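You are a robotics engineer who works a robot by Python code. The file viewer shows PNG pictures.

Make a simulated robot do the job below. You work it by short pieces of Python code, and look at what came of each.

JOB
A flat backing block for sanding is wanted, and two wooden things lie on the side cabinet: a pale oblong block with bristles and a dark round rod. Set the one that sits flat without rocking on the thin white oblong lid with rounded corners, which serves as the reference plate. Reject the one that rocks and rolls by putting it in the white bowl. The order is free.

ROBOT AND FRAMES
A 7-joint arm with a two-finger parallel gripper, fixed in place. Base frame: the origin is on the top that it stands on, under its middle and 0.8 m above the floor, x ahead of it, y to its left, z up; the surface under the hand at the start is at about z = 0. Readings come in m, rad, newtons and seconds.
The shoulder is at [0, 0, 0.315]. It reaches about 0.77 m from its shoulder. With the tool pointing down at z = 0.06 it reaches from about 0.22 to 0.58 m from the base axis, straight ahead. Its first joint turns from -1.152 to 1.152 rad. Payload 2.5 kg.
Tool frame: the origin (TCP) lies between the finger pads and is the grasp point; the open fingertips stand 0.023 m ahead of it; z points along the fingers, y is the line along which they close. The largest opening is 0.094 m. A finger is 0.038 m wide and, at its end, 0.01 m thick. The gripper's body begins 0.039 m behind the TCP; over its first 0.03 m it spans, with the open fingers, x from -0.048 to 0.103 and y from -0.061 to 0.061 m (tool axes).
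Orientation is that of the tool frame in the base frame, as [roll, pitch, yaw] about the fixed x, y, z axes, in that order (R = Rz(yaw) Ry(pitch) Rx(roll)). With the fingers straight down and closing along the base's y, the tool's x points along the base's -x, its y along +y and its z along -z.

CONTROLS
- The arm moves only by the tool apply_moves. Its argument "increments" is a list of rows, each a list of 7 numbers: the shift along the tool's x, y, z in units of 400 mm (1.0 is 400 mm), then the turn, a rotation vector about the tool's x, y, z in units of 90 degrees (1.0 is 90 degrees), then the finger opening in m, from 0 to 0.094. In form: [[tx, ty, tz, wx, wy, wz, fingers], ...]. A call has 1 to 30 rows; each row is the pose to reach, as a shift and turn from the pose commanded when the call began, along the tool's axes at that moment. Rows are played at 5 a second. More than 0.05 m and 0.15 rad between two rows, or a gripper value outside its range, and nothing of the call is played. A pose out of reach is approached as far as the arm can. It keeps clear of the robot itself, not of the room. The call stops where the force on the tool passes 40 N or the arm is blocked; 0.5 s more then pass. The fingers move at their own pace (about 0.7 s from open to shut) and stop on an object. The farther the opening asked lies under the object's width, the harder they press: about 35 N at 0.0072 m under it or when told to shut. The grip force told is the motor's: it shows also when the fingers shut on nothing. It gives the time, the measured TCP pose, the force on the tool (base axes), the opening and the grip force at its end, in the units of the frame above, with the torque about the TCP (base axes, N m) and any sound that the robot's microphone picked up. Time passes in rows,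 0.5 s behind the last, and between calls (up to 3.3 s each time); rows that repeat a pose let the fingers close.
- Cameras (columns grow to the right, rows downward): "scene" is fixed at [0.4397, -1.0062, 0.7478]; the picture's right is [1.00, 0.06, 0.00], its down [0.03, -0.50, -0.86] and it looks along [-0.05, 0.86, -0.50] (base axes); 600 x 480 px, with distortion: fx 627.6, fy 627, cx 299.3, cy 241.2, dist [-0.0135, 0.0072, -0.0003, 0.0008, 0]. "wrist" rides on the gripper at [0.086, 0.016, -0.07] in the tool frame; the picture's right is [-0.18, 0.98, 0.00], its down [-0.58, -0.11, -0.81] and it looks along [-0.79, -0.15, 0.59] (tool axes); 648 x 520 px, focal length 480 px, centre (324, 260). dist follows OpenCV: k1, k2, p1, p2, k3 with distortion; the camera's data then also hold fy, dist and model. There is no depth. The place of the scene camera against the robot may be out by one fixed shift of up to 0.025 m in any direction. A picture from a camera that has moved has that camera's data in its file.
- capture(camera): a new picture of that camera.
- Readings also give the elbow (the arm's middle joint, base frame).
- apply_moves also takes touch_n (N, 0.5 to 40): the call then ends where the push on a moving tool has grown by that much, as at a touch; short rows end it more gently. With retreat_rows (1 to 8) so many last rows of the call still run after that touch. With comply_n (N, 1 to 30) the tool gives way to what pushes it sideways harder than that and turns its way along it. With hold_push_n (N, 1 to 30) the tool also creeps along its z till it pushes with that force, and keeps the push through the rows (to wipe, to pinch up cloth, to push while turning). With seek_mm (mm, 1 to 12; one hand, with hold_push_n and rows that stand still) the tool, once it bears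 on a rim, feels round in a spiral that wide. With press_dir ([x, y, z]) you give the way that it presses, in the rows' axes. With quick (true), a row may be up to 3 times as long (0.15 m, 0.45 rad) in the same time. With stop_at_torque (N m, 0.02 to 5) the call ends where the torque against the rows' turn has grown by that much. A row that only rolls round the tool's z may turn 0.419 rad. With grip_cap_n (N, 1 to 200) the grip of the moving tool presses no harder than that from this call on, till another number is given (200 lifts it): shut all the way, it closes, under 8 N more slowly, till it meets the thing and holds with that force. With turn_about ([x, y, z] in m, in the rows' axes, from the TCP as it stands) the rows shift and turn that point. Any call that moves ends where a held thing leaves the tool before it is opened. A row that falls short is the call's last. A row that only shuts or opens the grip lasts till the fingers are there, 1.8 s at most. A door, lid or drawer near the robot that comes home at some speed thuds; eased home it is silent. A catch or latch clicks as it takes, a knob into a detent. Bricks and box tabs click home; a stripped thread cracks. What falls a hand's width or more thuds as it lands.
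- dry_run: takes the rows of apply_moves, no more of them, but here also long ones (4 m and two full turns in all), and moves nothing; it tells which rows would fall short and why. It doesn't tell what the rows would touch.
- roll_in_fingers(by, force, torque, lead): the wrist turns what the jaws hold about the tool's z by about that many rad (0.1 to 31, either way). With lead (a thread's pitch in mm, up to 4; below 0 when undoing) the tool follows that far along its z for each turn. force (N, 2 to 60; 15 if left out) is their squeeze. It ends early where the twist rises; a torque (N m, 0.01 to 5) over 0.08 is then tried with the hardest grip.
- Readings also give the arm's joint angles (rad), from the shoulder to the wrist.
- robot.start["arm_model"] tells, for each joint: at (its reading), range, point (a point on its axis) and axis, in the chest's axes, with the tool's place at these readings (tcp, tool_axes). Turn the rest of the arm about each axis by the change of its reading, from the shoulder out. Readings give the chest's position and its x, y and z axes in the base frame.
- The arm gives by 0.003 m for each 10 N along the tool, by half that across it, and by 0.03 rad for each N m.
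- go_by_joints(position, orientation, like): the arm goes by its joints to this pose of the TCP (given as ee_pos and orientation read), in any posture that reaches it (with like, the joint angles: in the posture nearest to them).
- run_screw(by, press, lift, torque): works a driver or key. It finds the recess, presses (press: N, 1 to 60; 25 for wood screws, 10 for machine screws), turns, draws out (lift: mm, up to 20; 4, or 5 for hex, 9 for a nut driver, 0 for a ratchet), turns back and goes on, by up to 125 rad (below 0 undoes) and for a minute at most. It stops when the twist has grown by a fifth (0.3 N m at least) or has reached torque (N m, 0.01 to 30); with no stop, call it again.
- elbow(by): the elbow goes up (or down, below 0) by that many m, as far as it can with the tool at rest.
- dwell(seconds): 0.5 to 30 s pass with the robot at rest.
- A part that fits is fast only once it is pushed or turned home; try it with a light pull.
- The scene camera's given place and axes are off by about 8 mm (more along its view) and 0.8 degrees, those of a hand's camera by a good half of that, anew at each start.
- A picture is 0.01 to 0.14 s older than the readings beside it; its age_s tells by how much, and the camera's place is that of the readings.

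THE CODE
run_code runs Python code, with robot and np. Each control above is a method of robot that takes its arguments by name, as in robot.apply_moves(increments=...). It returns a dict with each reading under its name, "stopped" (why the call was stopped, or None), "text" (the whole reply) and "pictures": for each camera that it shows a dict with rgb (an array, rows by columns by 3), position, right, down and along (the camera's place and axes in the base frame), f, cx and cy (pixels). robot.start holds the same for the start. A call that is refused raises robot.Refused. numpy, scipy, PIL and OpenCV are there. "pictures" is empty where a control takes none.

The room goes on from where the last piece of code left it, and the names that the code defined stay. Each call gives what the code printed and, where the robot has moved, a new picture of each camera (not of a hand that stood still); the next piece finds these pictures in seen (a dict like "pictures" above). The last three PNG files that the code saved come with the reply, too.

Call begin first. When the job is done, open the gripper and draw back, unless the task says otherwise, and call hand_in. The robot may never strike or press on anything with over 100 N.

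Request:
begin()

```text
The code runs in /workdir/runs/start0.
t: 0.0
ee_pos: [0.3442, 0.0557, 0.3696]
orientation: [3.141, -0.001, -3.141]
force: [-0.5, 0.1, 1.2]
ft_torque: [0.0, 0.03, -0.01]
width: 0.0942
finger_force: 0.1
joint angles: [-0.136, 0.093, 0.03, 1.805, -0.003, 1.244, 0.166]
elbow: [0.0551, 0.0059, 0.611]
chest position: [0.0005, 0.0005, 0.3147]
chest axes: [[1.0, -0.0002, 0.0], [0.0002, 1.0, 0.0], [0.0, 0.0, 1.0]]
at 0 s; pictures: scene, wrist
```

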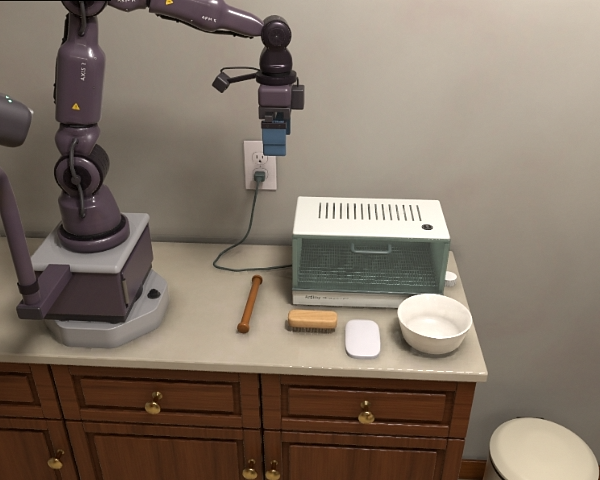

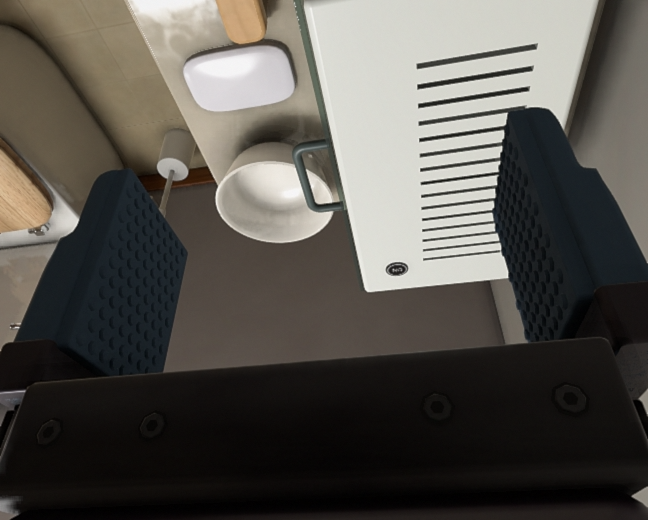

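```python
from PIL import Image
import cv2
s=robot.start
print(s.keys())
for k,v in s.items():
    if k not in('pictures','text'): print(k,v)
for c,p in s['pictures'].items():
    print(c,{k:v for k,v in p.items() if k!='rgb'})
im=s['pictures']['scene']['rgb']
Image.fromarray(im[230:390,210:500]).resize((1160,640),Image.LANCZOS).save('z.png')
```

```text
dict_keys(['stopped', 'text', 't', 'ee_pos', 'orientation', 'force', 'ft_torque', 'width', 'finger_force', 'joint angles', 'elbow', 'chest position', 'chest axes', 'pictures', 'arm_model'])
stopped None
t 0.0
ee_pos [0.3442, 0.0557, 0.3696]
orientation [3.141, -0.001, -3.141]
force [-0.5, 0.1, 1.2]
ft_torque [0.0, 0.03, -0.01]
width 0.0942
finger_force 0.1
joint angles [-0.136, 0.093, 0.03, 1.805, -0.003, 1.244, 0.166]
elbow [0.0551, 0.0059, 0.611]
chest position [0.0005, 0.0005, 0.3147]
chest axes [[1.0, -0.0002, 0.0], [0.0002, 1.0, 0.0], [0.0, 0.0, 1.0]]
arm_model {'at': [-0.13561, 0.09268, 0.02915, 1.8045, -0.00297, 1.24459, 0.16563], 'range': [[-1.11701, 1.11701], [-1.46608, 2.05949], [-2.56563, 2.56563], [0.03491, 2.56563], [-2.86234, 2.86234], [-2.00713, 2.00713], [-3.00197, 3.00197]], 'point': [[0.0, 0.0, -0.115], [0.0, 0.0, 0.0], [0.0083, 0.0011, 0.0896], [0.0544, 0.0082, 0.2962], [0.1527, 0.0246, 0.2913], [0.3433, 0.0564, 0.226], [0.3433, 0.0564, 0.162]], 'axis': [[0.0, 0.0, -1.0], [-0.1352, 0.9908, 0.0], [0.0917, 0.0125, 0.9957], [-0.1639, 0.9865, 0.0027], [0.9343, 0.1561, -0.3205], [-0.1648, 0.9863, -0.0001], [0.0, -0.0001, -1.0]], 'slides': [False, False, False, False, False, False, False], 'tcp': [0.3433, 0.0564, 0.055], 'tool_axes': [[-1.0, 0.0002, 0.0], [0.0002, 1.0, -0.0001], [0.0, -0.0001, -1.0]]}
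scene {'position': array([ 0.4397, -1.0062,  0.7478]), 'right': array([0.9982, 0.0596, 0.    ]), 'down': array([ 0.0301, -0.5031, -0.8637]), 'along': array([-0.0515,  0.8622, -0.504 ]), 'f': 627.6, 'cx': 299.3, 'cy': 241.2, 'fy': 627.0, 'dist': array([-0.0135,  0.0072, -0.0003,  0.0008,  0.    ]), 'model': 'radial', 'age_s': 0.047}
wrist {'position': array([0.2557, 0.073 , 0.4395]), 'right': array([1.831e-01, 9.831e-01, 6.000e-04]), 'down': array([ 0.582 , -0.1089,  0.8059]), 'along': array([ 0.7924, -0.1471, -0.592 ]), 'f': 479.7, 'cx': 324.0, 'cy': 260.0, 'age_s': 0.044}
at 0 s; pictures: z.png
```

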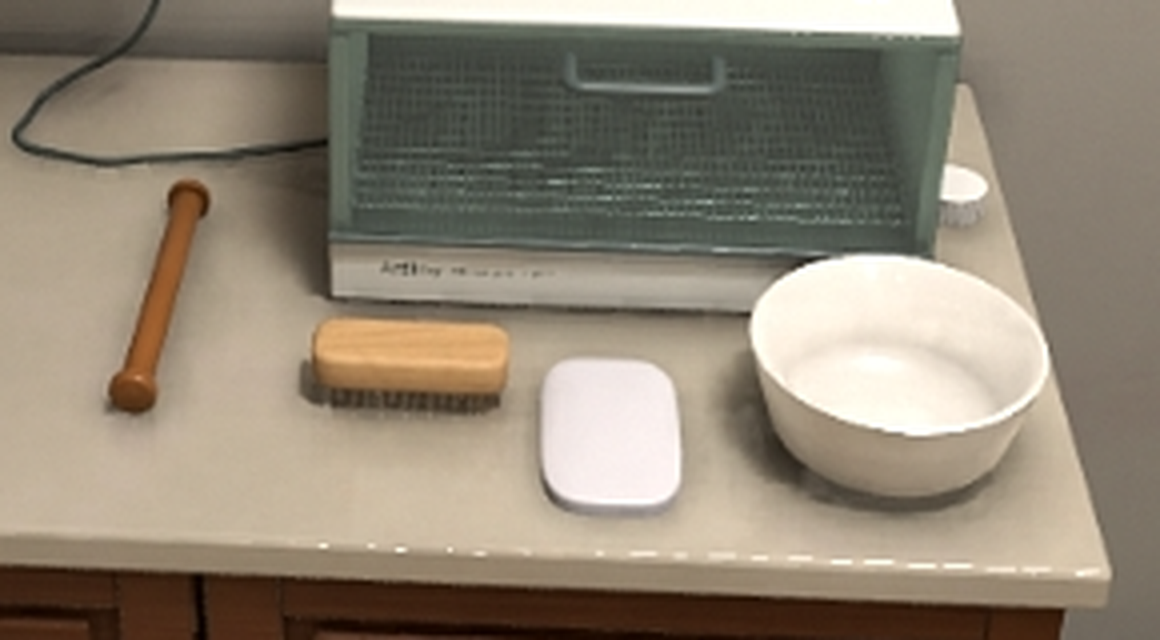

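```python
from scipy.spatial.transform import Rotation as Rot
def ray(p,u,v):
    if 'dist' in p and p.get('dist') is not None:
        K=np.array([[p['f'],0,p['cx']],[0,p.get('fy',p['f']),p['cy']],[0,0,1]])
        x,y=cv2.undistortPoints(np.array([[[u,v]]],float),K,np.array(p['dist']))[0,0]
    else:
        x=(u-p['cx'])/p['f'];y=(v-p['cy'])/p['f']
    d=np.array(p['along'])+x*np.array(p['right'])+y*np.array(p['down'])
    return np.array(p['position']),d/np.linalg.norm(d)
def bp(p,u,v,z=0):
    o,d=ray(p,u,v); return o+d*(z-o[2])/d[2]
def proj(p,X):
    d=np.array(X)-p['position']; a=d@p['along']
    return np.array([p['cx']+p['f']*(d@p['right'])/a,p['cy']+p.get('fy',p['f'])*(d@p['down'])/a])
def tri(obs):
    A=np.zeros((3,3));b=np.zeros(3)
    for p,u,v in obs:
        o,d=ray(p,u,v);M=np.eye(3)-np.outer(d,d);A+=M;b+=M@o
    X=np.linalg.solve(A,b)
    return X,[np.round(proj(p,X)-[u,v],1) for p,u,v in obs]
np.set_printoptions(precision=4,suppress=True)
S0=s['pictures']['scene'];W0=s['pictures']['wrist']
def zz(u,v): return 210+u/4-0.375,230+v/4-0.375
for n,(u,v,z) in dict(rodA=(133,390,.012),rodB=(188,198,.012),brL=(315,340,.035),brR=(508,348,.035),brfoot=(410,412,0),lid=(610,432,.01),lidN=(615,505,.01),lidF=(610,360,.01),lidL=(541,432,.01),lidR=(681,432,.01),bowlL=(750,330,.06),bowlR=(1048,360,.06),bowlN=(915,432,.06),bowlF=(885,255,.06),ovenFL=(330,298,0),ovenFR=(750,312,0),edge=(600,555,0),corner=(1108,575,0)).items():
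    print(n,bp(S0,*zz(u,v),z))
print(bp(W0,240,77,.01),bp(W0,275,197,.06))
print(tri([(S0,*zz(610,432)),(W0,240,77)]))
print(tri([(S0,*zz(899,344)),(W0,275,200)]))
print(tri([(S0,427.5,227),(W0,397,269)]))
```

```text
rodA [ 0.2775 -0.0749  0.012 ]
rodB [0.2842 0.0887 0.012 ]
brL [ 0.3627 -0.0613  0.035 ]
brR [ 0.4532 -0.0621  0.035 ]
brfoot [ 0.408  -0.0684  0.    ]
lid [ 0.5012 -0.0901  0.01  ]
lidN [ 0.502  -0.1412  0.01  ]
lidF [ 0.5026 -0.0356  0.01  ]
lidL [ 0.4694 -0.092   0.01  ]
lidR [ 0.5339 -0.0882  0.01  ]
bowlL [ 0.5626 -0.0751  0.06  ]
bowlR [ 0.6942 -0.0898  0.06  ]
bowlN [ 0.6281 -0.1445  0.06  ]
bowlF [ 0.6312 -0.0116  0.06  ]
ovenFL [0.3639 0.0205 0.    ]
ovenFR [0.5744 0.0212 0.    ]
edge [ 0.4954 -0.1632  0.    ]
corner [ 0.7154 -0.1631  0.    ]
[ 0.5127 -0.0596  0.01  ] [ 0.6349 -0.0538  0.06  ]
(array([ 0.5107, -0.0653, -0.0039]), [array([ 4.3, -2.4]), array([-4.6, -8.8])])
(array([ 0.6389, -0.0593,  0.0501]), [array([ 3.3, -2.8]), array([-3.1, -6.2])])
(array([0.6289, 0.0699, 0.1689]), [array([ 3. , -4.3]), array([-4.6, -9.5])])
at 0 s; pictures: none, as the robot has not moved
```

```python
def Rof(o): return Rot.from_euler('xyz',o).as_matrix()
RD=np.diag([-1.,1,-1])
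def Rz(a): return Rot.from_euler('z',a,degrees=True).as_matrix()
def Ry(a): return Rot.from_euler('y',a,degrees=True).as_matrix()
def Rx(a): return Rot.from_euler('x',a,degrees=True).as_matrix()
st=dict(p=np.array(s['ee_pos']),R=Rof(s['orientation']),w=0.094,last=s)
def rows_to(p,R,w,step=0.03,astep=0.1,hold=0):
    p0,R0=st['p'],st['R']
    d=R0.T@(np.array(p)-p0); rv=Rot.from_matrix(R0.T@R).as_rotvec()
    n=int(max(1,np.ceil(np.linalg.norm(d)/step),np.ceil(np.linalg.norm(rv)/astep)))
    rows=[[*(d*i/n/0.4),*(rv*i/n/(np.pi/2)),w] for i in range(1,n+1)]
    rows+=[rows[-1]]*hold
    return [[float(x) for x in r] for r in rows]
def show(r):
    print({k:r.get(k) for k in('stopped','ee_pos','orientation','force','ft_torque','width','finger_force','joint angles')})
    extra=[l for l in r['text'].split('\n') if any(w in l.lower() for w in('sound','thud','click','short','stop','touch','left'))]
    if extra: print(extra)
def sync(r):
    st['p']=np.array(r['ee_pos']);st['R']=Rof(r['orientation']);st['last']=r
def go(p=None,R=None,w=None,step=0.03,astep=0.1,hold=0,quiet=False,**kw):
    p=st['p'] if p is None else np.array(p,float); R=st['R'] if R is None else R; w=st['w'] if w is None else w
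    rows=rows_to(p,R,w,step,astep,hold)
    assert len(rows)<=30,len(rows)
    r=robot.apply_moves(increments=rows,**kw)
    st['w']=w; st['last']=r
    err=np.linalg.norm(np.array(r['ee_pos'])-p)
    if r['stopped'] or err>0.004: sync(r)
    else: st['p']=p.copy();st['R']=R.copy()
    if not quiet or r['stopped']: show(r)
    return r
def dry(p,R):
    r=robot.dry_run(increments=rows_to(p,R,st['w'],0.05,0.15)[:30]); print(r['text'])
views={}
def cap(n,c='wrist'):
    r=robot.capture(camera=c); views[n]=r['pictures'][c]; return views[n]
dry([0.33,-0.08,0.27],Ry(25)@RD)
print((Ry(25)@RD)[:,2])
```

```text
every row is in reach
[-0.4226  0.     -0.9063]
at 0 s; pictures: scene, wrist
```

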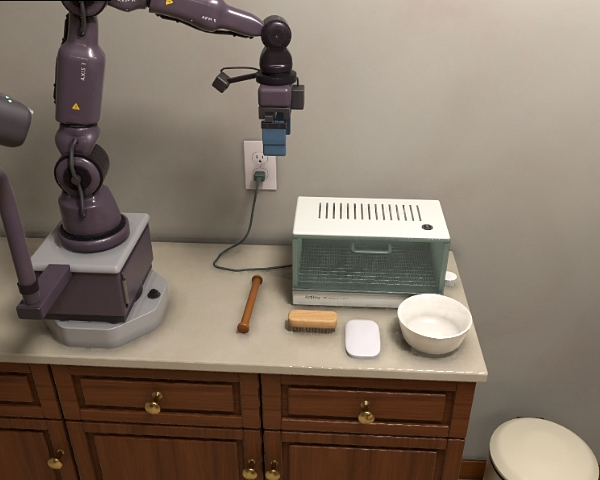

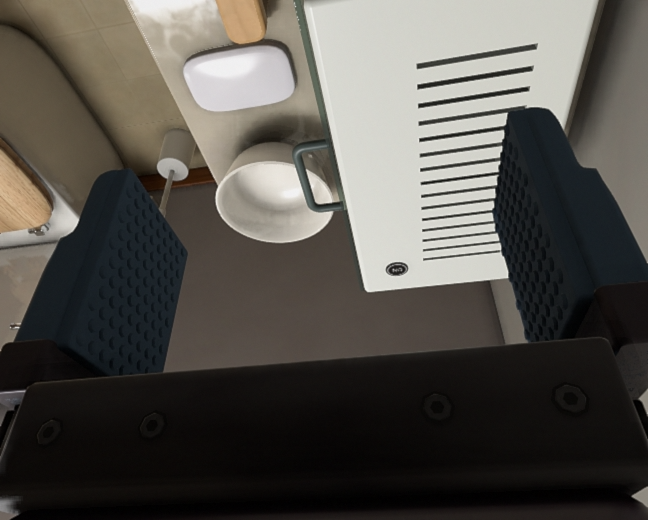

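```python
r=go([0.33,-0.07,0.27],Ry(25)@RD,hold=2); cap('a')
```

```text
{'stopped': None, 'ee_pos': [0.3272, -0.0709, 0.2716], 'orientation': [-3.14, -0.435, -3.141], 'force': [0.2, 0.0, 0.7], 'ft_torque': [0.0, 0.0, -0.02], 'width': 0.0942, 'finger_force': 0.0, 'joint angles': [0.089, 0.419, -0.108, 1.773, -0.04, 1.377, -0.182]}
at 2 s; pictures: scene, wrist
```

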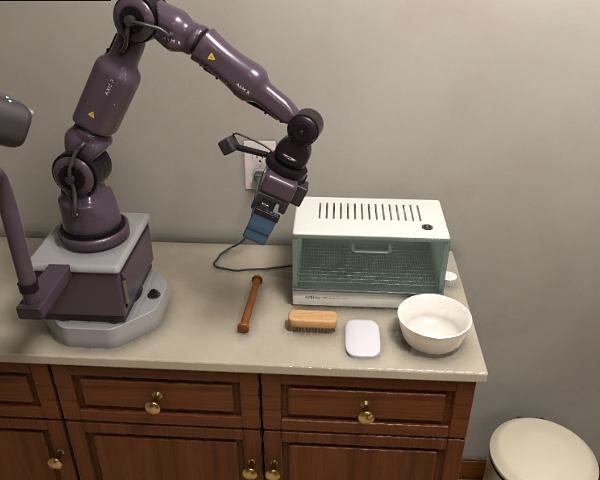

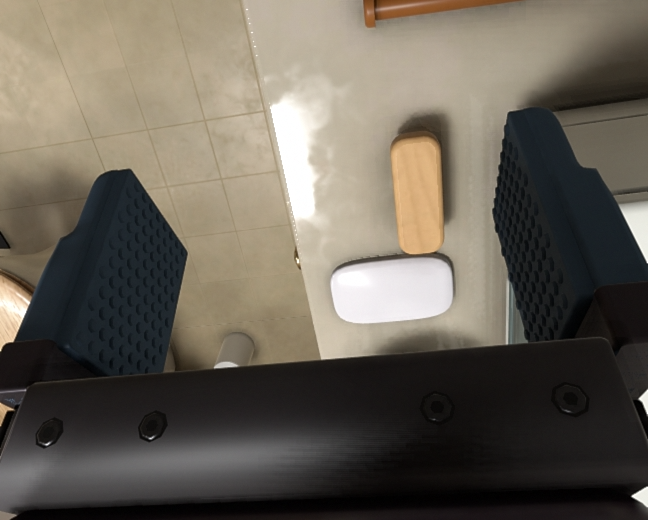

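```python
def save(n,f=None): Image.fromarray(views[n]['rgb']).save(f or n+'.png')
r=go([0.43,-0.07,0.29],Ry(20)@RD,hold=3); cap('b');save('b')
r=go([0.33,-0.02,0.27],Ry(20)@RD,hold=0,quiet=True)
r=go([0.24,0.0,0.22],Ry(25)@RD,hold=3); cap('c');save('c')
for n in 'abc': print(n,{k:v for k,v in views[n].items() if k!='rgb'})
```

```text
{'stopped': None, 'ee_pos': [0.4275, -0.0683, 0.2934], 'orientation': [3.139, -0.356, -3.137], 'force': [0.4, 0.2, 0.1], 'ft_torque': [0.01, -0.01, 0.0], 'width': 0.0942, 'finger_force': 0.1, 'joint angles': [0.086, 0.648, -0.086, 1.299, -0.002, 1.546, -0.166]}
{'stopped': None, 'ee_pos': [0.2448, 0.001, 0.2168], 'orientation': [-3.134, -0.423, 3.131], 'force': [-0.8, -0.3, 1.2], 'ft_torque': [0.0, 0.02, 0.03], 'width': 0.0942, 'finger_force': 0.0, 'joint angles': [-0.044, 0.29, -0.044, 2.199, 0.012, 1.079, 0.0]}
a {'position': array([ 0.281 , -0.0544,  0.3708]), 'right': array([ 0.1665,  0.983 , -0.0783]), 'down': array([ 0.8666, -0.1079,  0.4872]), 'along': array([ 0.4704, -0.149 , -0.8698]), 'f': 479.7, 'cx': 324.0, 'cy': 260.0, 'age_s': 0.035}
b {'position': array([ 0.3705, -0.0522,  0.388 ]), 'right': array([ 0.1714,  0.9834, -0.0599]), 'down': array([ 0.825 , -0.11  ,  0.5544]), 'along': array([ 0.5386, -0.1445, -0.8301]), 'f': 479.7, 'cx': 324.0, 'cy': 260.0, 'age_s': 0.038}
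c {'position': array([0.1951, 0.0169, 0.3165]), 'right': array([ 0.1745,  0.9814, -0.0805]), 'down': array([ 0.8613, -0.1126,  0.4954]), 'along': array([ 0.4771, -0.1558, -0.8649]), 'f': 479.7, 'cx': 324.0, 'cy': 260.0, 'age_s': 0.024}
at 6 s; pictures: scene, wrist, b.png, c.png
```

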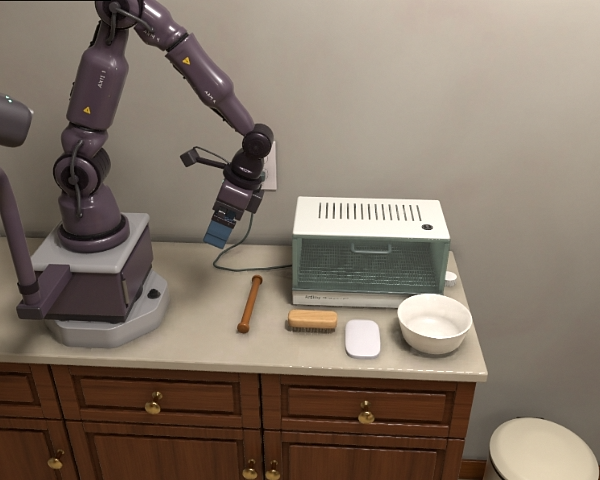

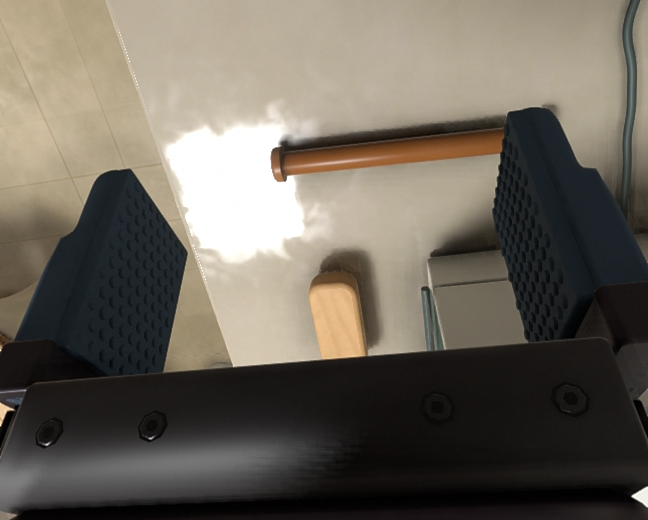

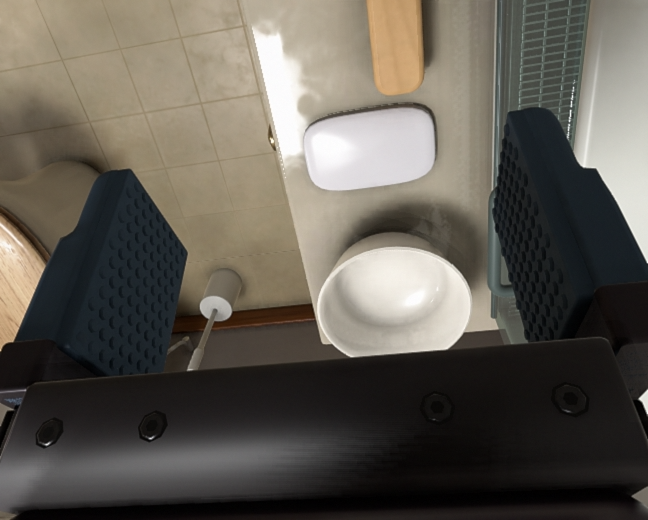

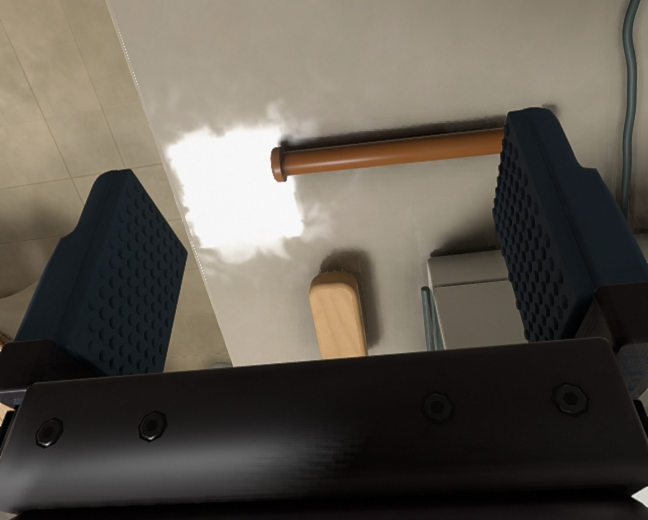

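```python
def go(p=None,R=None,w=None,step=0.03,astep=0.1,hold=2,quiet=False,**kw):
    p=st['p'] if p is None else np.array(p,float); R=st['R'] if R is None else R; w=st['w'] if w is None else w
    rows=rows_to(p,R,w,step,astep,hold)
    assert len(rows)<=30,len(rows)
    r=robot.apply_moves(increments=rows,**kw)
    st['w']=w; sync(r)
    if not quiet or r['stopped']: show(r)
    return r
sync(robot.dwell(seconds=0.5)); print(st['p'])
r=go([0.24,0.05,0.22],Ry(25)@RD,hold=3); cap('d')
def crop(n,x0,y0,x1,y1,k=4,f=None):
    im=views[n]['rgb'][y0:y1,x0:x1]
    im=np.array(Image.fromarray(im).resize(((x1-x0)*k,(y1-y0)*k),Image.BICUBIC))
    for x in range((x0//20+1)*20,x1,20):
        cv2.line(im,(int((x-x0+.5)*k),0),(int((x-x0+.5)*k),8),(255,0,0),1);cv2.putText(im,str(x),(int((x-x0)*k)-12,20),0,0.4,(255,0,0),1)
    for y in range((y0//20+1)*20,y1,20):
        cv2.line(im,(0,int((y-y0+.5)*k)),(8,int((y-y0+.5)*k)),(255,0,0),1);cv2.putText(im,str(y),(10,int((y-y0)*k)+6),0,0.4,(255,0,0),1)
    Image.fromarray(im).save(f or 'crop_'+n+'.png')
crop('a',310,100,480,340); crop('b',290,0,510,370,3)
```

```text
[0.245  0.0008 0.2168]
{'stopped': None, 'ee_pos': [0.239, 0.0513, 0.2211], 'orientation': [3.14, -0.442, -3.139], 'force': [0.1, 0.2, -0.5], 'ft_torque': [0.0, 0.0, -0.02], 'width': 0.0942, 'finger_force': 0.0, 'joint angles': [-0.136, 0.286, 0.023, 2.196, 0.07, 1.098, 0.112]}
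at 8 s; pictures: scene, wrist, crop_a.png, crop_b.png
```

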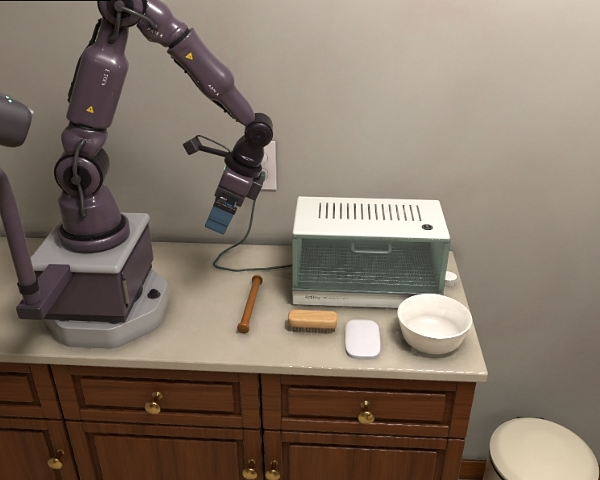

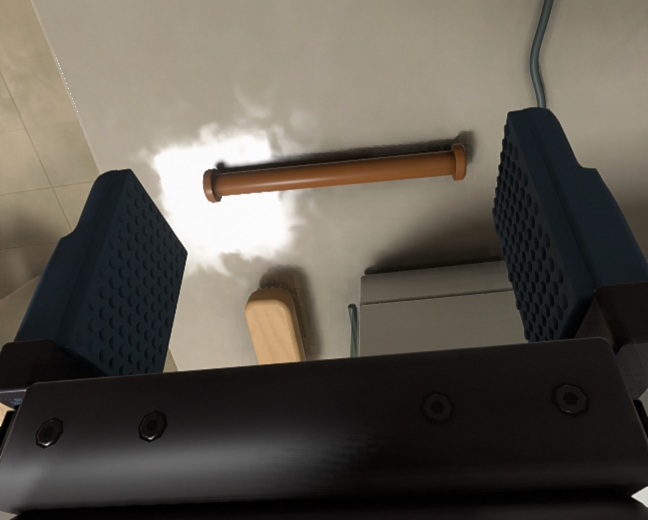

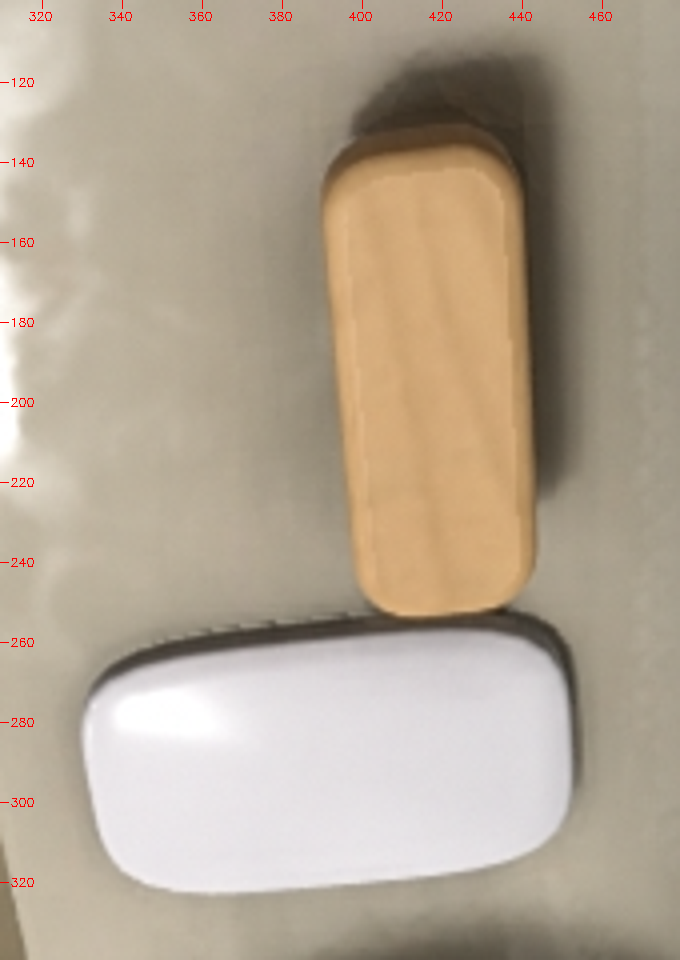

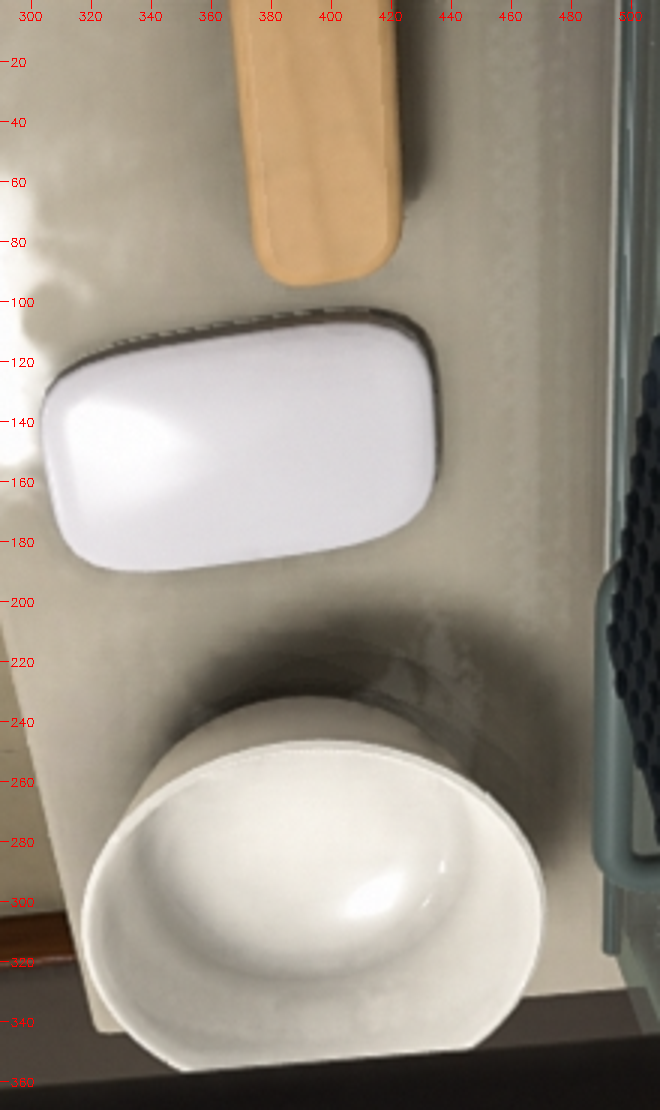

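```python
views['0']=W0
V=views
print('lid c',tri([(V['a'],393,289),(V['b'],371,148),(V['0'],240,78)]))
print('brush far end',tri([(V['a'],420,252.5),(V['b'],399,94),(V['0'],248,43)]))
print('brush near end top',tri([(V['a'],415,142),(V['c'],333,284),(V['d'],267,301)]))
print('rodA',tri([(V['c'],279,164),(V['d'],211,185.5),(V['a'],369,10)]))
for z in (0.01,0.012): print('rod',bp(V['d'],211,185.5,z),bp(V['d'],459,161.5,z),bp(V['c'],279,164,z))
print('rod dia',np.linalg.norm(bp(V['d'],335,162,.012)-bp(V['d'],337,187,.012)),np.linalg.norm(bp(V['d'],458,143,.012)-bp(V['d'],460,180,.012)))
print('oven corner foot',tri([(V['c'],428,259),(V['d'],361,277)]))
print('oven corner 2',tri([(V['c'],432,286),(V['d'],360,305)]))
for z in (0.035,):
  for uv in [(390,150),(440,146),(399,243),(444,238),(415,137),(421,253)]: print('brush',bp(V['a'],*uv,z))
for uv in [(304,145),(435,143),(368,110),(375,187),(340,114),(400,107),(345,189.5),(405,182)]: print('lid',bp(V['b'],*uv,.01))
from scipy.optimize import least_squares
rimb=[(317,305),(325,285),(345,262),(370,250),(400,246),(430,252),(455,267),(468,287),(471,305),(465,328),(448,348),(350,355),(328,335)]
rim0=[(216,197),(222,181),(240,167),(265,162),(290,164),(333,212),(322,229),(300,239),(275,242),(250,238),(228,224)]
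def res(x):
    out=[]
    for p,L in((V['b'],rimb),(V['0'],rim0)):
        for uv in L:
            q=bp(p,*uv,x[2]); out.append(np.hypot(q[0]-x[0],q[1]-x[1])-x[3])
    return out
f=least_squares(res,[.63,-.06,.06,.065]);print('bowl',f.x,np.abs(f.fun).max())
print('handle',tri([(V['b'],491,283),(V['0'],314,208)]),tri([(V['b'],492,198),(V['0'],296,149)]))
crop('0',170,0,370,260)
```

```text
lid c (array([ 0.5135, -0.0605,  0.0091]), [array([-0.1,  0.2]), array([0.7, 0.6]), array([-0.5, -0.7])])
brush far end (array([ 0.4679, -0.0355,  0.0313]), [array([0.2, 0.6]), array([0.5, 0.8]), array([-0.7, -1.2])])
brush near end top (array([ 0.3806, -0.0331,  0.0208]), [array([-1.5, -1.3]), array([0.7, 1.7]), array([ 0.8, -0.5])])
rodA (array([ 0.2904, -0.0559,  0.0055]), [array([1.1, 2.1]), array([ 1.4, -0.1]), array([-2.4, -2.4])])
rod [ 0.2889 -0.0552  0.01  ] [0.2958 0.113  0.01  ] [ 0.2875 -0.0553  0.01  ]
rod [ 0.2883 -0.0544  0.012 ] [0.2952 0.1127 0.012 ] [ 0.2869 -0.0548  0.012 ]
rod dia 0.017406549977172118 0.024859160328133536
oven corner foot (array([ 0.3808,  0.0376, -0.0017]), [array([0.2, 1. ]), array([-0.1, -1. ])])
oven corner 2 (array([0.3839, 0.0367, 0.0316]), [array([0.3, 1.7]), array([-0.3, -1.7])])
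brush [ 0.3807 -0.0507  0.035 ]
brush [ 0.3829 -0.0162  0.035 ]
brush [ 0.4549 -0.0512  0.035 ]
brush [ 0.455  -0.0169  0.035 ]
brush [ 0.3741 -0.0327  0.035 ]
brush [ 0.4658 -0.0351  0.035 ]
lid [ 0.5018 -0.1148  0.01  ]
lid [ 0.5161 -0.0098  0.01  ]
lid [ 0.4815 -0.0597  0.01  ]
lid [ 0.5475 -0.0617  0.01  ]
lid [ 0.4812 -0.0817  0.01  ]
lid [ 0.483  -0.0349  0.01  ]
lid [ 0.5462 -0.0875  0.01  ]
lid [ 0.5466 -0.0362  0.01  ]
bowl [ 0.6414 -0.0569  0.0662  0.0662] 0.0029971242648315632
handle (array([0.5589, 0.0056, 0.1505]), [array([3.8, 5.8]), array([-2.5, -3.9])]) (array([0.5012, 0.0047, 0.1436]), [array([0.4, 0.6]), array([-0.2, -0.4])])
at 8 s; pictures: crop_0.png
```

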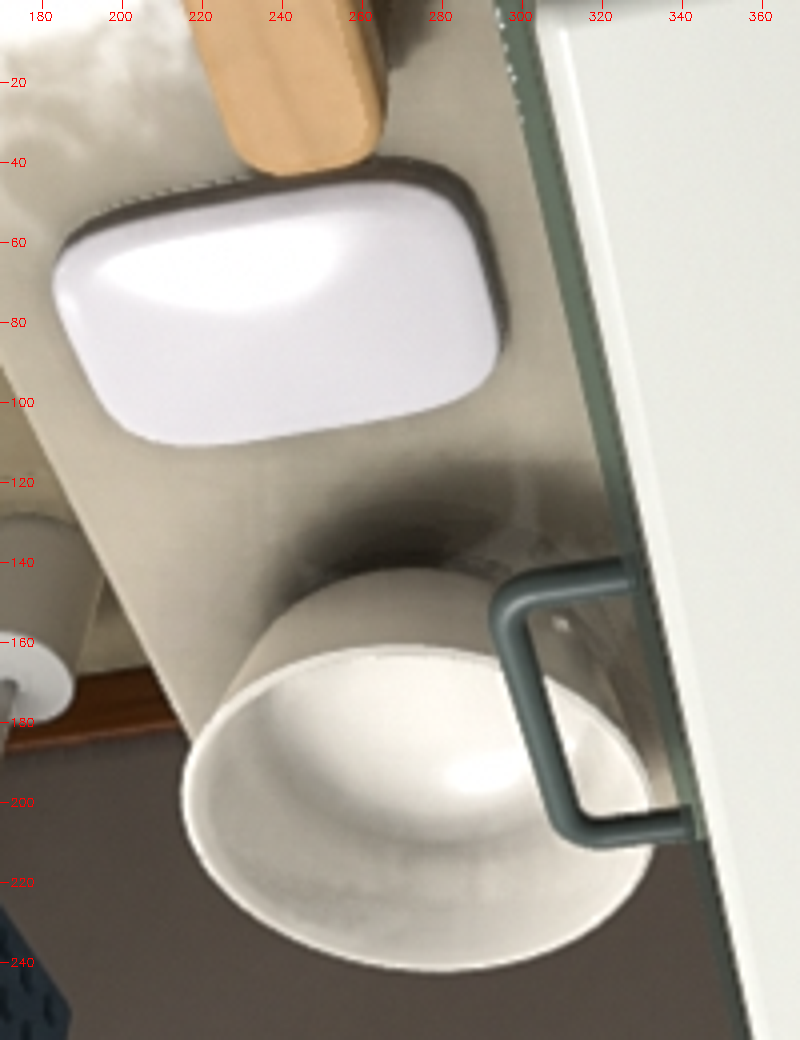

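```python
r=go([0.29,-0.10,0.25],Rz(90)@RD,w=0.06,hold=3)
cap('s1','scene'); cap('e')
p=views['s1']
print(proj(p,st['p']),proj(S0,s['ee_pos']),proj(S0,W0['position']))
u,v=proj(p,st['p']).astype(int)
crop('s1',u-80,max(0,v-170),u+80,v+40,5)
views['s0']=S0
crop('s0',196,0,336,170,5)
```

```text
{'stopped': None, 'ee_pos': [0.289, -0.1036, 0.2469], 'orientation': [-3.139, 0.006, -1.57], 'force': [-0.4, -0.1, -0.2], 'ft_torque': [0.01, 0.0, 0.05], 'width': 0.0599, 'finger_force': 0.1, 'joint angles': [0.342, 0.152, -0.003, 2.189, 0.01, 0.799, -1.923]}
[240.8974 225.4973] [281.203  122.4335] [230.9169  79.6595]
at 12 s; pictures: scene, wrist, crop_s1.png, crop_s0.png
```

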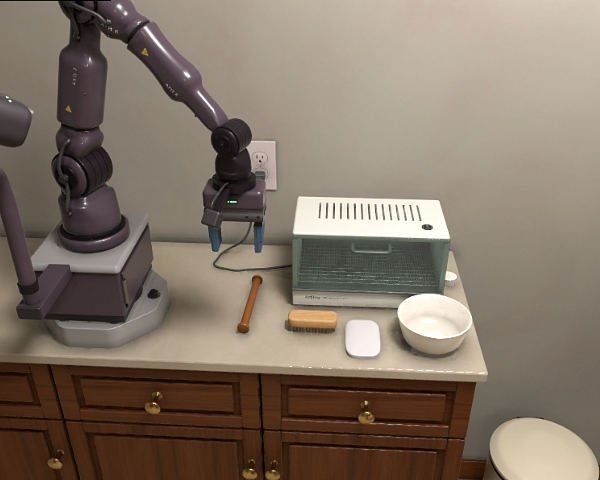

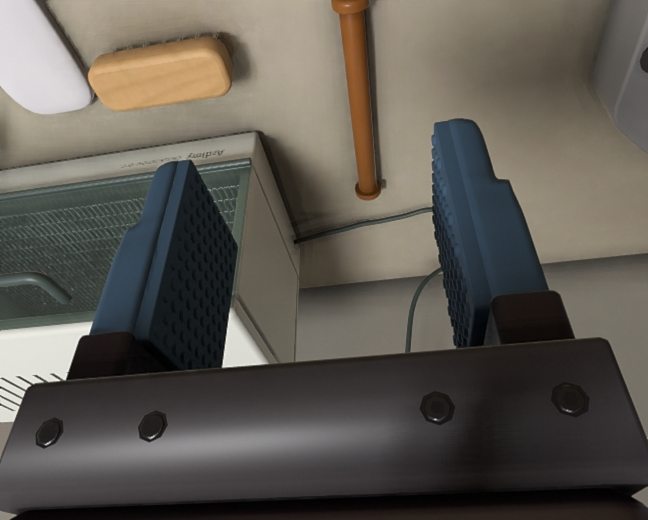

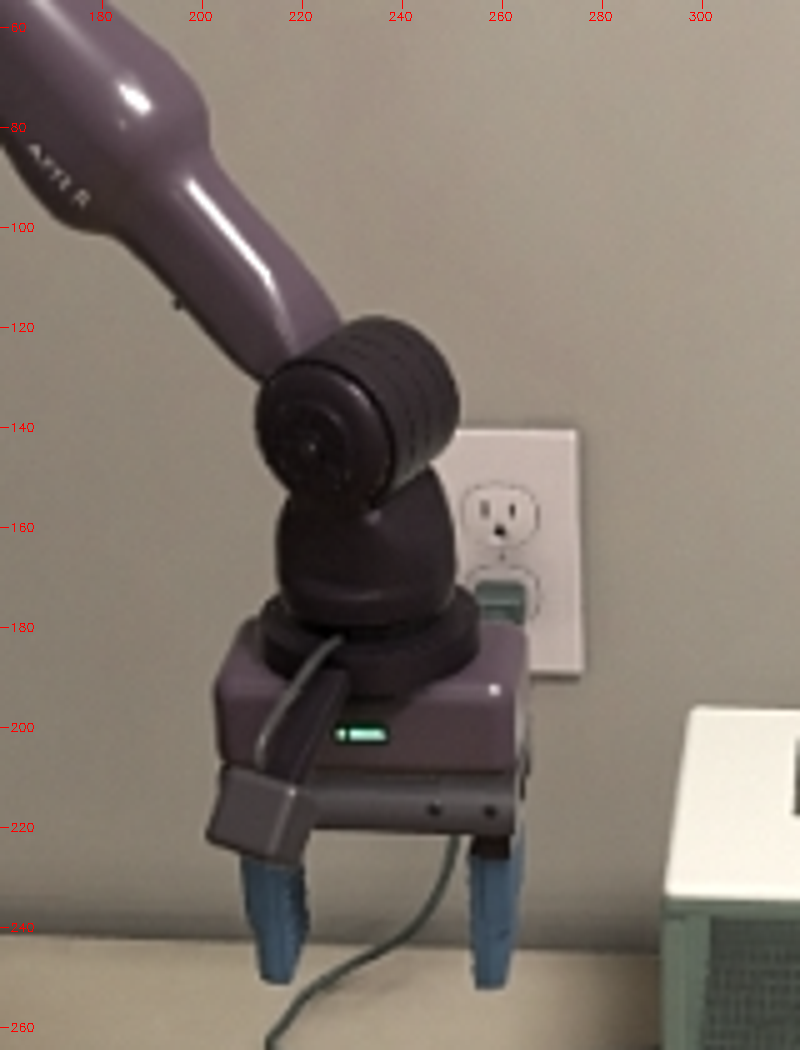

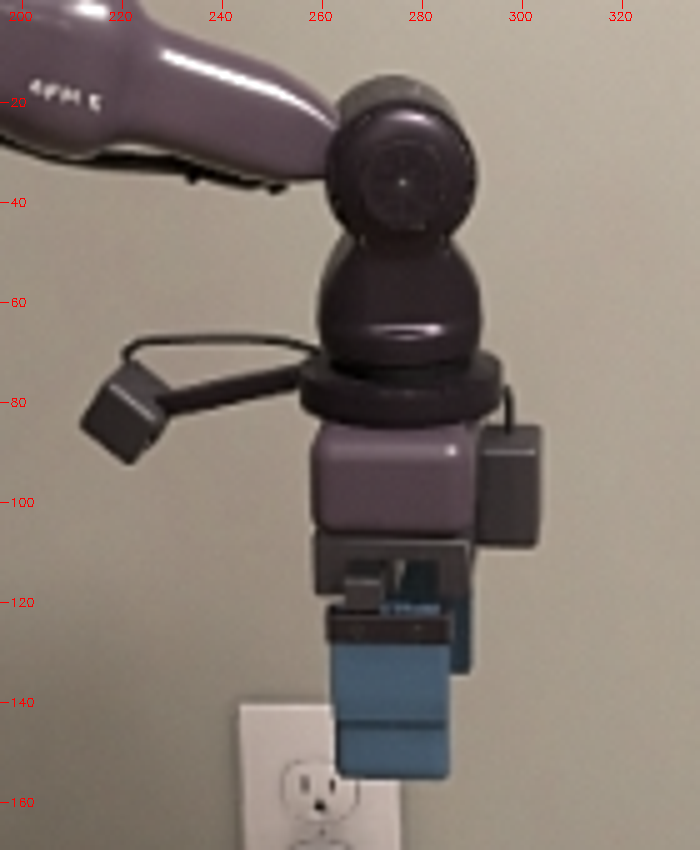

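```python
print('brush e',[bp(V['e'],*uv,.033) for uv in [(89,77),(231,66),(160,46),(165,103)]])
print('rod',tri([(V['d'],459,161.5),(V['e'],368,190)]))
print('oven corner',tri([(V['c'],428,259),(V['d'],361,277),(V['e'],262,132)]))
RB=Ry(-15)@RD
go([0.35,-0.06,0.22],RB,w=0.06,quiet=True)
go([0.385,-0.04,0.14],RB,hold=3)
cap('f')
for X in ([.375,-.034,.033],[.467,-.034,.033]): print(proj(V['f'],X))
```

```text
brush e [array([ 0.4609, -0.035 ,  0.033 ]), array([ 0.3657, -0.0253,  0.033 ]), array([ 0.4048, -0.0465,  0.033 ]), array([ 0.4204, -0.0069,  0.033 ])]
rod (array([0.2908, 0.1106, 0.027 ]), [array([0.4, 0.9]), array([ 0.6, -0.4])])
oven corner (array([0.3656, 0.0378, 0.0231]), [array([ 2.8, -0.2]), array([-2.9, -1.6]), array([-1.5,  0.6])])
{'stopped': None, 'ee_pos': [0.3865, -0.0381, 0.1386], 'orientation': [-3.137, 0.265, -3.138], 'force': [-0.6, -0.1, 0.3], 'ft_torque': [0.0, -0.01, 0.02], 'width': 0.0599, 'finger_force': 0.0, 'joint angles': [0.047, 0.548, -0.075, 2.108, 0.284, 0.23, -0.379]}
[ 317.6396 -113.2169]
[354.8297  97.7987]
at 17 s; pictures: scene, wrist
```

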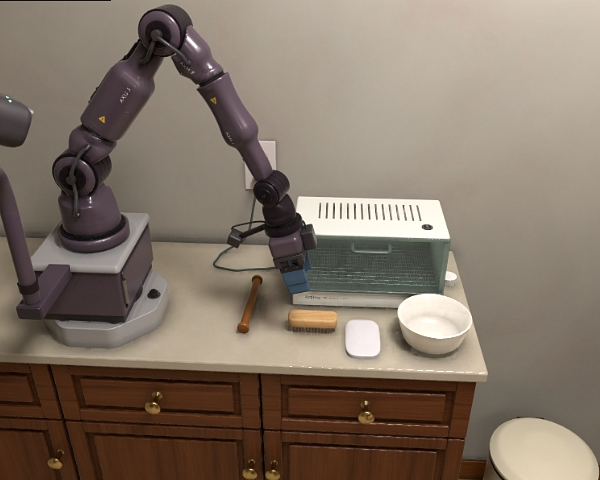

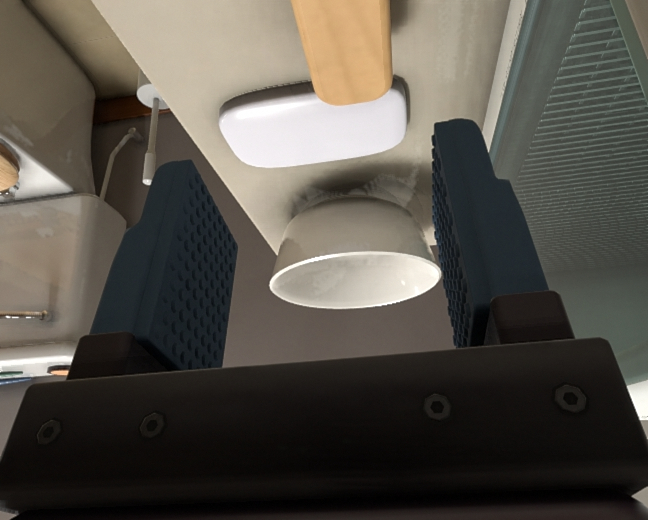

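```python
R0=Rof(s['orientation']);p0=np.array(s['ee_pos'])
C0=np.stack([W0['right'],W0['down'],W0['along']],1)
Ct=R0.T@C0; ct=R0.T@(W0['position']-p0); print(ct,Ct.T)
toolcam=dict(position=ct,right=Ct[:,0],down=Ct[:,1],along=Ct[:,2],f=479.7,cx=324,cy=260)
for w in(0.06,0.0942):
    for sy in(1,-1):
        print(w,sy,[proj(toolcam,[sx*0.019,sy*w/2,0.023]) for sx in(1,-1)])
crop('f',130,60,520,330,3)
crop('e',70,0,400,220,3)
crop('d',190,120,490,370,3)
```

```text
[ 0.0886  0.0174 -0.0698] [[-0.1837  0.983  -0.0002]
 [-0.5811 -0.1088 -0.8065]
 [-0.7929 -0.1479  0.5911]]
0.06 1 [array([435.5569, 101.2187]), array([435.463 , 212.4258])]
0.06 -1 [array([185.324 , 140.0129]), array([236.4728, 236.5693])]
0.0942 1 [array([514.5741,  88.9685]), array([496.9398, 204.9668])]
0.0942 -1 [array([120.8109, 150.0145]), array([184.0816, 242.9259])]
at 17 s; pictures: crop_f.png, crop_e.png, crop_d.png
```

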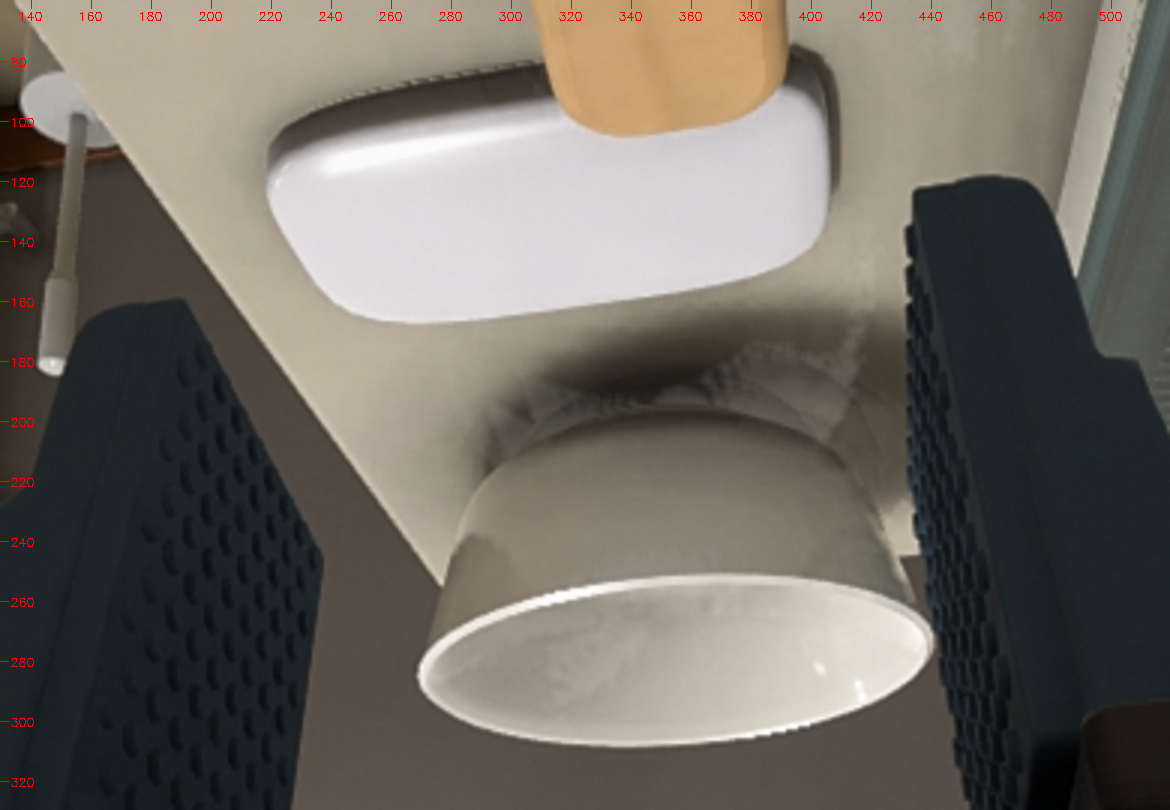

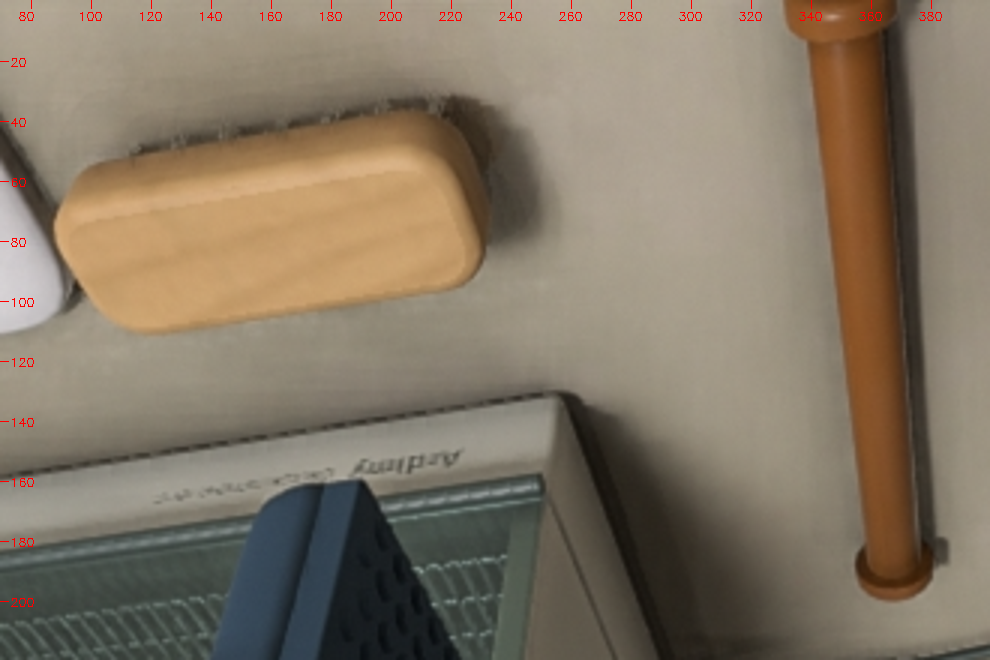

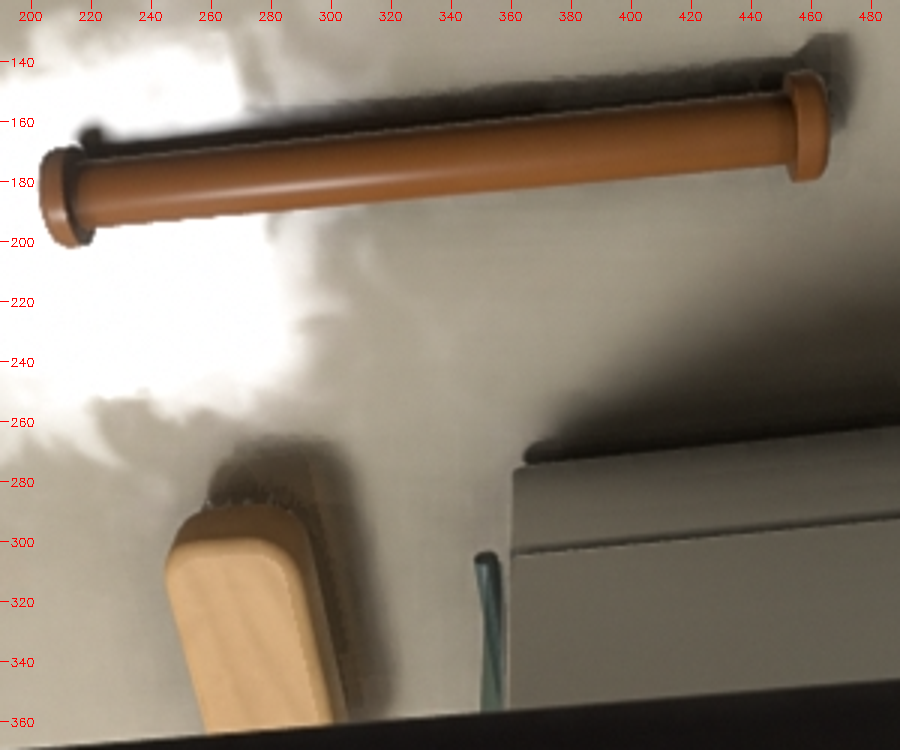

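```python
def corr(p,m):
    C=np.stack([p['right'],p['down'],p['along']],1)
    C2=C@Rot.from_rotvec(m[3:]).as_matrix()
    q=dict(p);q['position']=p['position']+C@m[:3];q['right'],q['down'],q['along']=C2.T
    return q
obs={
'ov1':[('c',428,259),('d',361,276),('e',256,131),('s0',*zz(330,296))],
'ov2':[('c',432,286),('d',360,305),('e',251,164)],
'rA':[('c',279,164),('d',211,185.5),('a',369,10),('s0',*zz(133,390))],
'rB':[('d',459,161.5),('e',368,189),('s0',*zz(188,199))],
'lid':[('a',393,289),('b',371,148),('0',240,78),('s0',*zz(610,430))],
'bF':[('a',420,252.5),('b',399,94),('0',248,43),('f',353,103),('e',98,92),('s0',*zz(505,342))],
'bN':[('a',415,142),('c',333,284),('d',267,299),('e',223,73),('s0',*zz(319,335))],
}
rimf=[(269.5,285),(280,272),(310,259),(345,252),(375,250.5),(410,255),(435,265),(441,274),(430,288),(400,301),(370,307),(345,308),(310,305),(280,297)]
rims=[zz(*x) for x in [(749,330),(770,290),(820,263),(880,254),(950,266),(1010,298),(1049,355),(1030,400),(980,427),(915,435),(840,420),(780,383)]]
fing=[(0.06,1,0,434.5,122.5),(0.06,-1,0,191,159.5),(0.06,-1,1,237.5,248),(0.0942,1,0,508,111.5),(0.0942,-1,0,130,169),(0.0942,-1,1,187,253),(0.0942,1,1,493,213)]
names=list(obs)
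def unpack(x): return x[:6],x[6:12],x[12:16],x[16:19],dict(zip(names,x[19:].reshape(-1,3)))
def resid(x):
    m,ms,b,fg,P=unpack(x); out=[]
    Cv={n:corr(V[n],ms if n[0]=='s' else m) for n in V}
    for k,L in obs.items():
        for n,u,v in L: out+=list((proj(Cv[n],P[k])-[u,v])/(1.0 if n[0]=='s' else 1.5))
    th=np.linspace(0,2*np.pi,720)
    ring=np.stack([b[0]+b[3]*np.cos(th),b[1]+b[3]*np.sin(th),b[2]+0*th],1)
    for n,L in(('b',rimb),('0',rim0),('f',rimf),('s0',rims)):
        p=Cv[n];d=ring-p['position'];a=d@p['along'];uv=np.stack([p['cx']+p['f']*(d@p['right'])/a,p['cy']+p['f']*(d@p['down'])/a],1)
        t=np.roll(uv,-1,0)-np.roll(uv,1,0);t/=np.linalg.norm(t,axis=1)[:,None]
        for q in L:
            i=np.argmin(np.linalg.norm(uv-q,axis=1));e=np.array(q)-uv[i];out.append((e[0]*t[i,1]-e[1]*t[i,0])/2)
    tc=corr(toolcam,m)
    for w,sy,far,u,v in fing:
        out+=list((proj(tc,[fg[0]*(1-2*far),sy*(w/2+fg[1]),fg[2]])-[u,v])/2)
    out+=list((fg-[0.018,0,0.023])/[0.002,0.001,0.001])
    out+=list(m[:3]/0.004)+list(m[3:]/0.008)+list(ms[:3]/0.015)+list(ms[3:]/0.012)
    out+=[(P['rA'][2]-0.012)/0.002,(P['rB'][2]-0.012)/0.002,(P['bF'][2]-P['bN'][2])/0.001]
    return np.array(out)
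x0=np.r_[np.zeros(12),.641,-.057,.064,.066,.018,0,.023,np.concatenate([tri([(V[n],u,v) for n,u,v in obs[k]])[0] for k in names])]
f=least_squares(resid,x0,loss='soft_l1',x_scale=0.01)
M,MS,B,FG,P=unpack(f.x)
print(M,MS,'\nbowl',B,FG);[print(k,v) for k,v in P.items()];print(np.round(f.fun,1))
```

```text
[-0.0008 -0.0018 -0.0086  0.0065  0.0044  0.0004] [ 0.0032 -0.0072  0.0065  0.0058  0.003  -0.0059] 
bowl [ 0.6374 -0.0547  0.0631  0.0669] [0.0189 0.0016 0.0231]
ov1 [0.3713 0.0401 0.0063]
ov2 [0.3717 0.0393 0.0455]
rA [ 0.2827 -0.0533  0.0126]
rB [0.2894 0.116  0.0123]
lid [ 0.5082 -0.0582  0.0061]
bF [ 0.4595 -0.0328  0.0343]
bN [ 0.3701 -0.0298  0.0334]
[ 0.2  0.4 -0.3 -0.3  0.3 -0.1  0.5 -0.1  1.   1.7 -0.6 -0.5  0.3 -0.5
  0.6  1.6  0.6  0.1 -1.5 -1.5 -0.3  0.5  0.1 -0.2 -0.2 -0.4  0.1 -0.4
 -0.6 -1.4  0.2  0.5  0.4  0.7 -0.6 -0.  -0.1 -1.1  0.3 -0.2 -0.4  0.8
  0.6 -0.3 -0.4 -0.5  0.4  0.7  0.  -1.8  0.3  2.4 -0.5  2.3  0.7 -0.1
  0.  -0.1 -0.7  0.4 -0.1 -0.2 -0.2  0.   0.   0.4  0.5  0.2 -0.1  0.1
  0.5  0.4  0.1 -0.4 -0.2 -0.4 -0.8 -0.5  0.3  0.3 -0.1  0.4 -0.2  0.5
  0.2 -0.2 -0.2  0.3  0.3 -0.1  0.  -0.4 -0.7 -0.3  0.3  0.  -0.2  0.4
  0.2 -0.2 -0.3 -0.1 -0.2 -0.  -0.2 -0.5 -0.5 -0.1  0.1  0.3 -0.3 -0.1
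 -0.3 -0.7 -0.2  0.4  0.1 -0.4  0.1 -0.3 -0.4  1.6  0.4  1.6  0.1 -0.2
 -0.5 -2.1  0.8  0.5  0.   0.2 -0.5  0.4  0.5  0.3 -0.5  0.3  0.2  0.9]
at 17 s; pictures: none, as the robot has not moved
```

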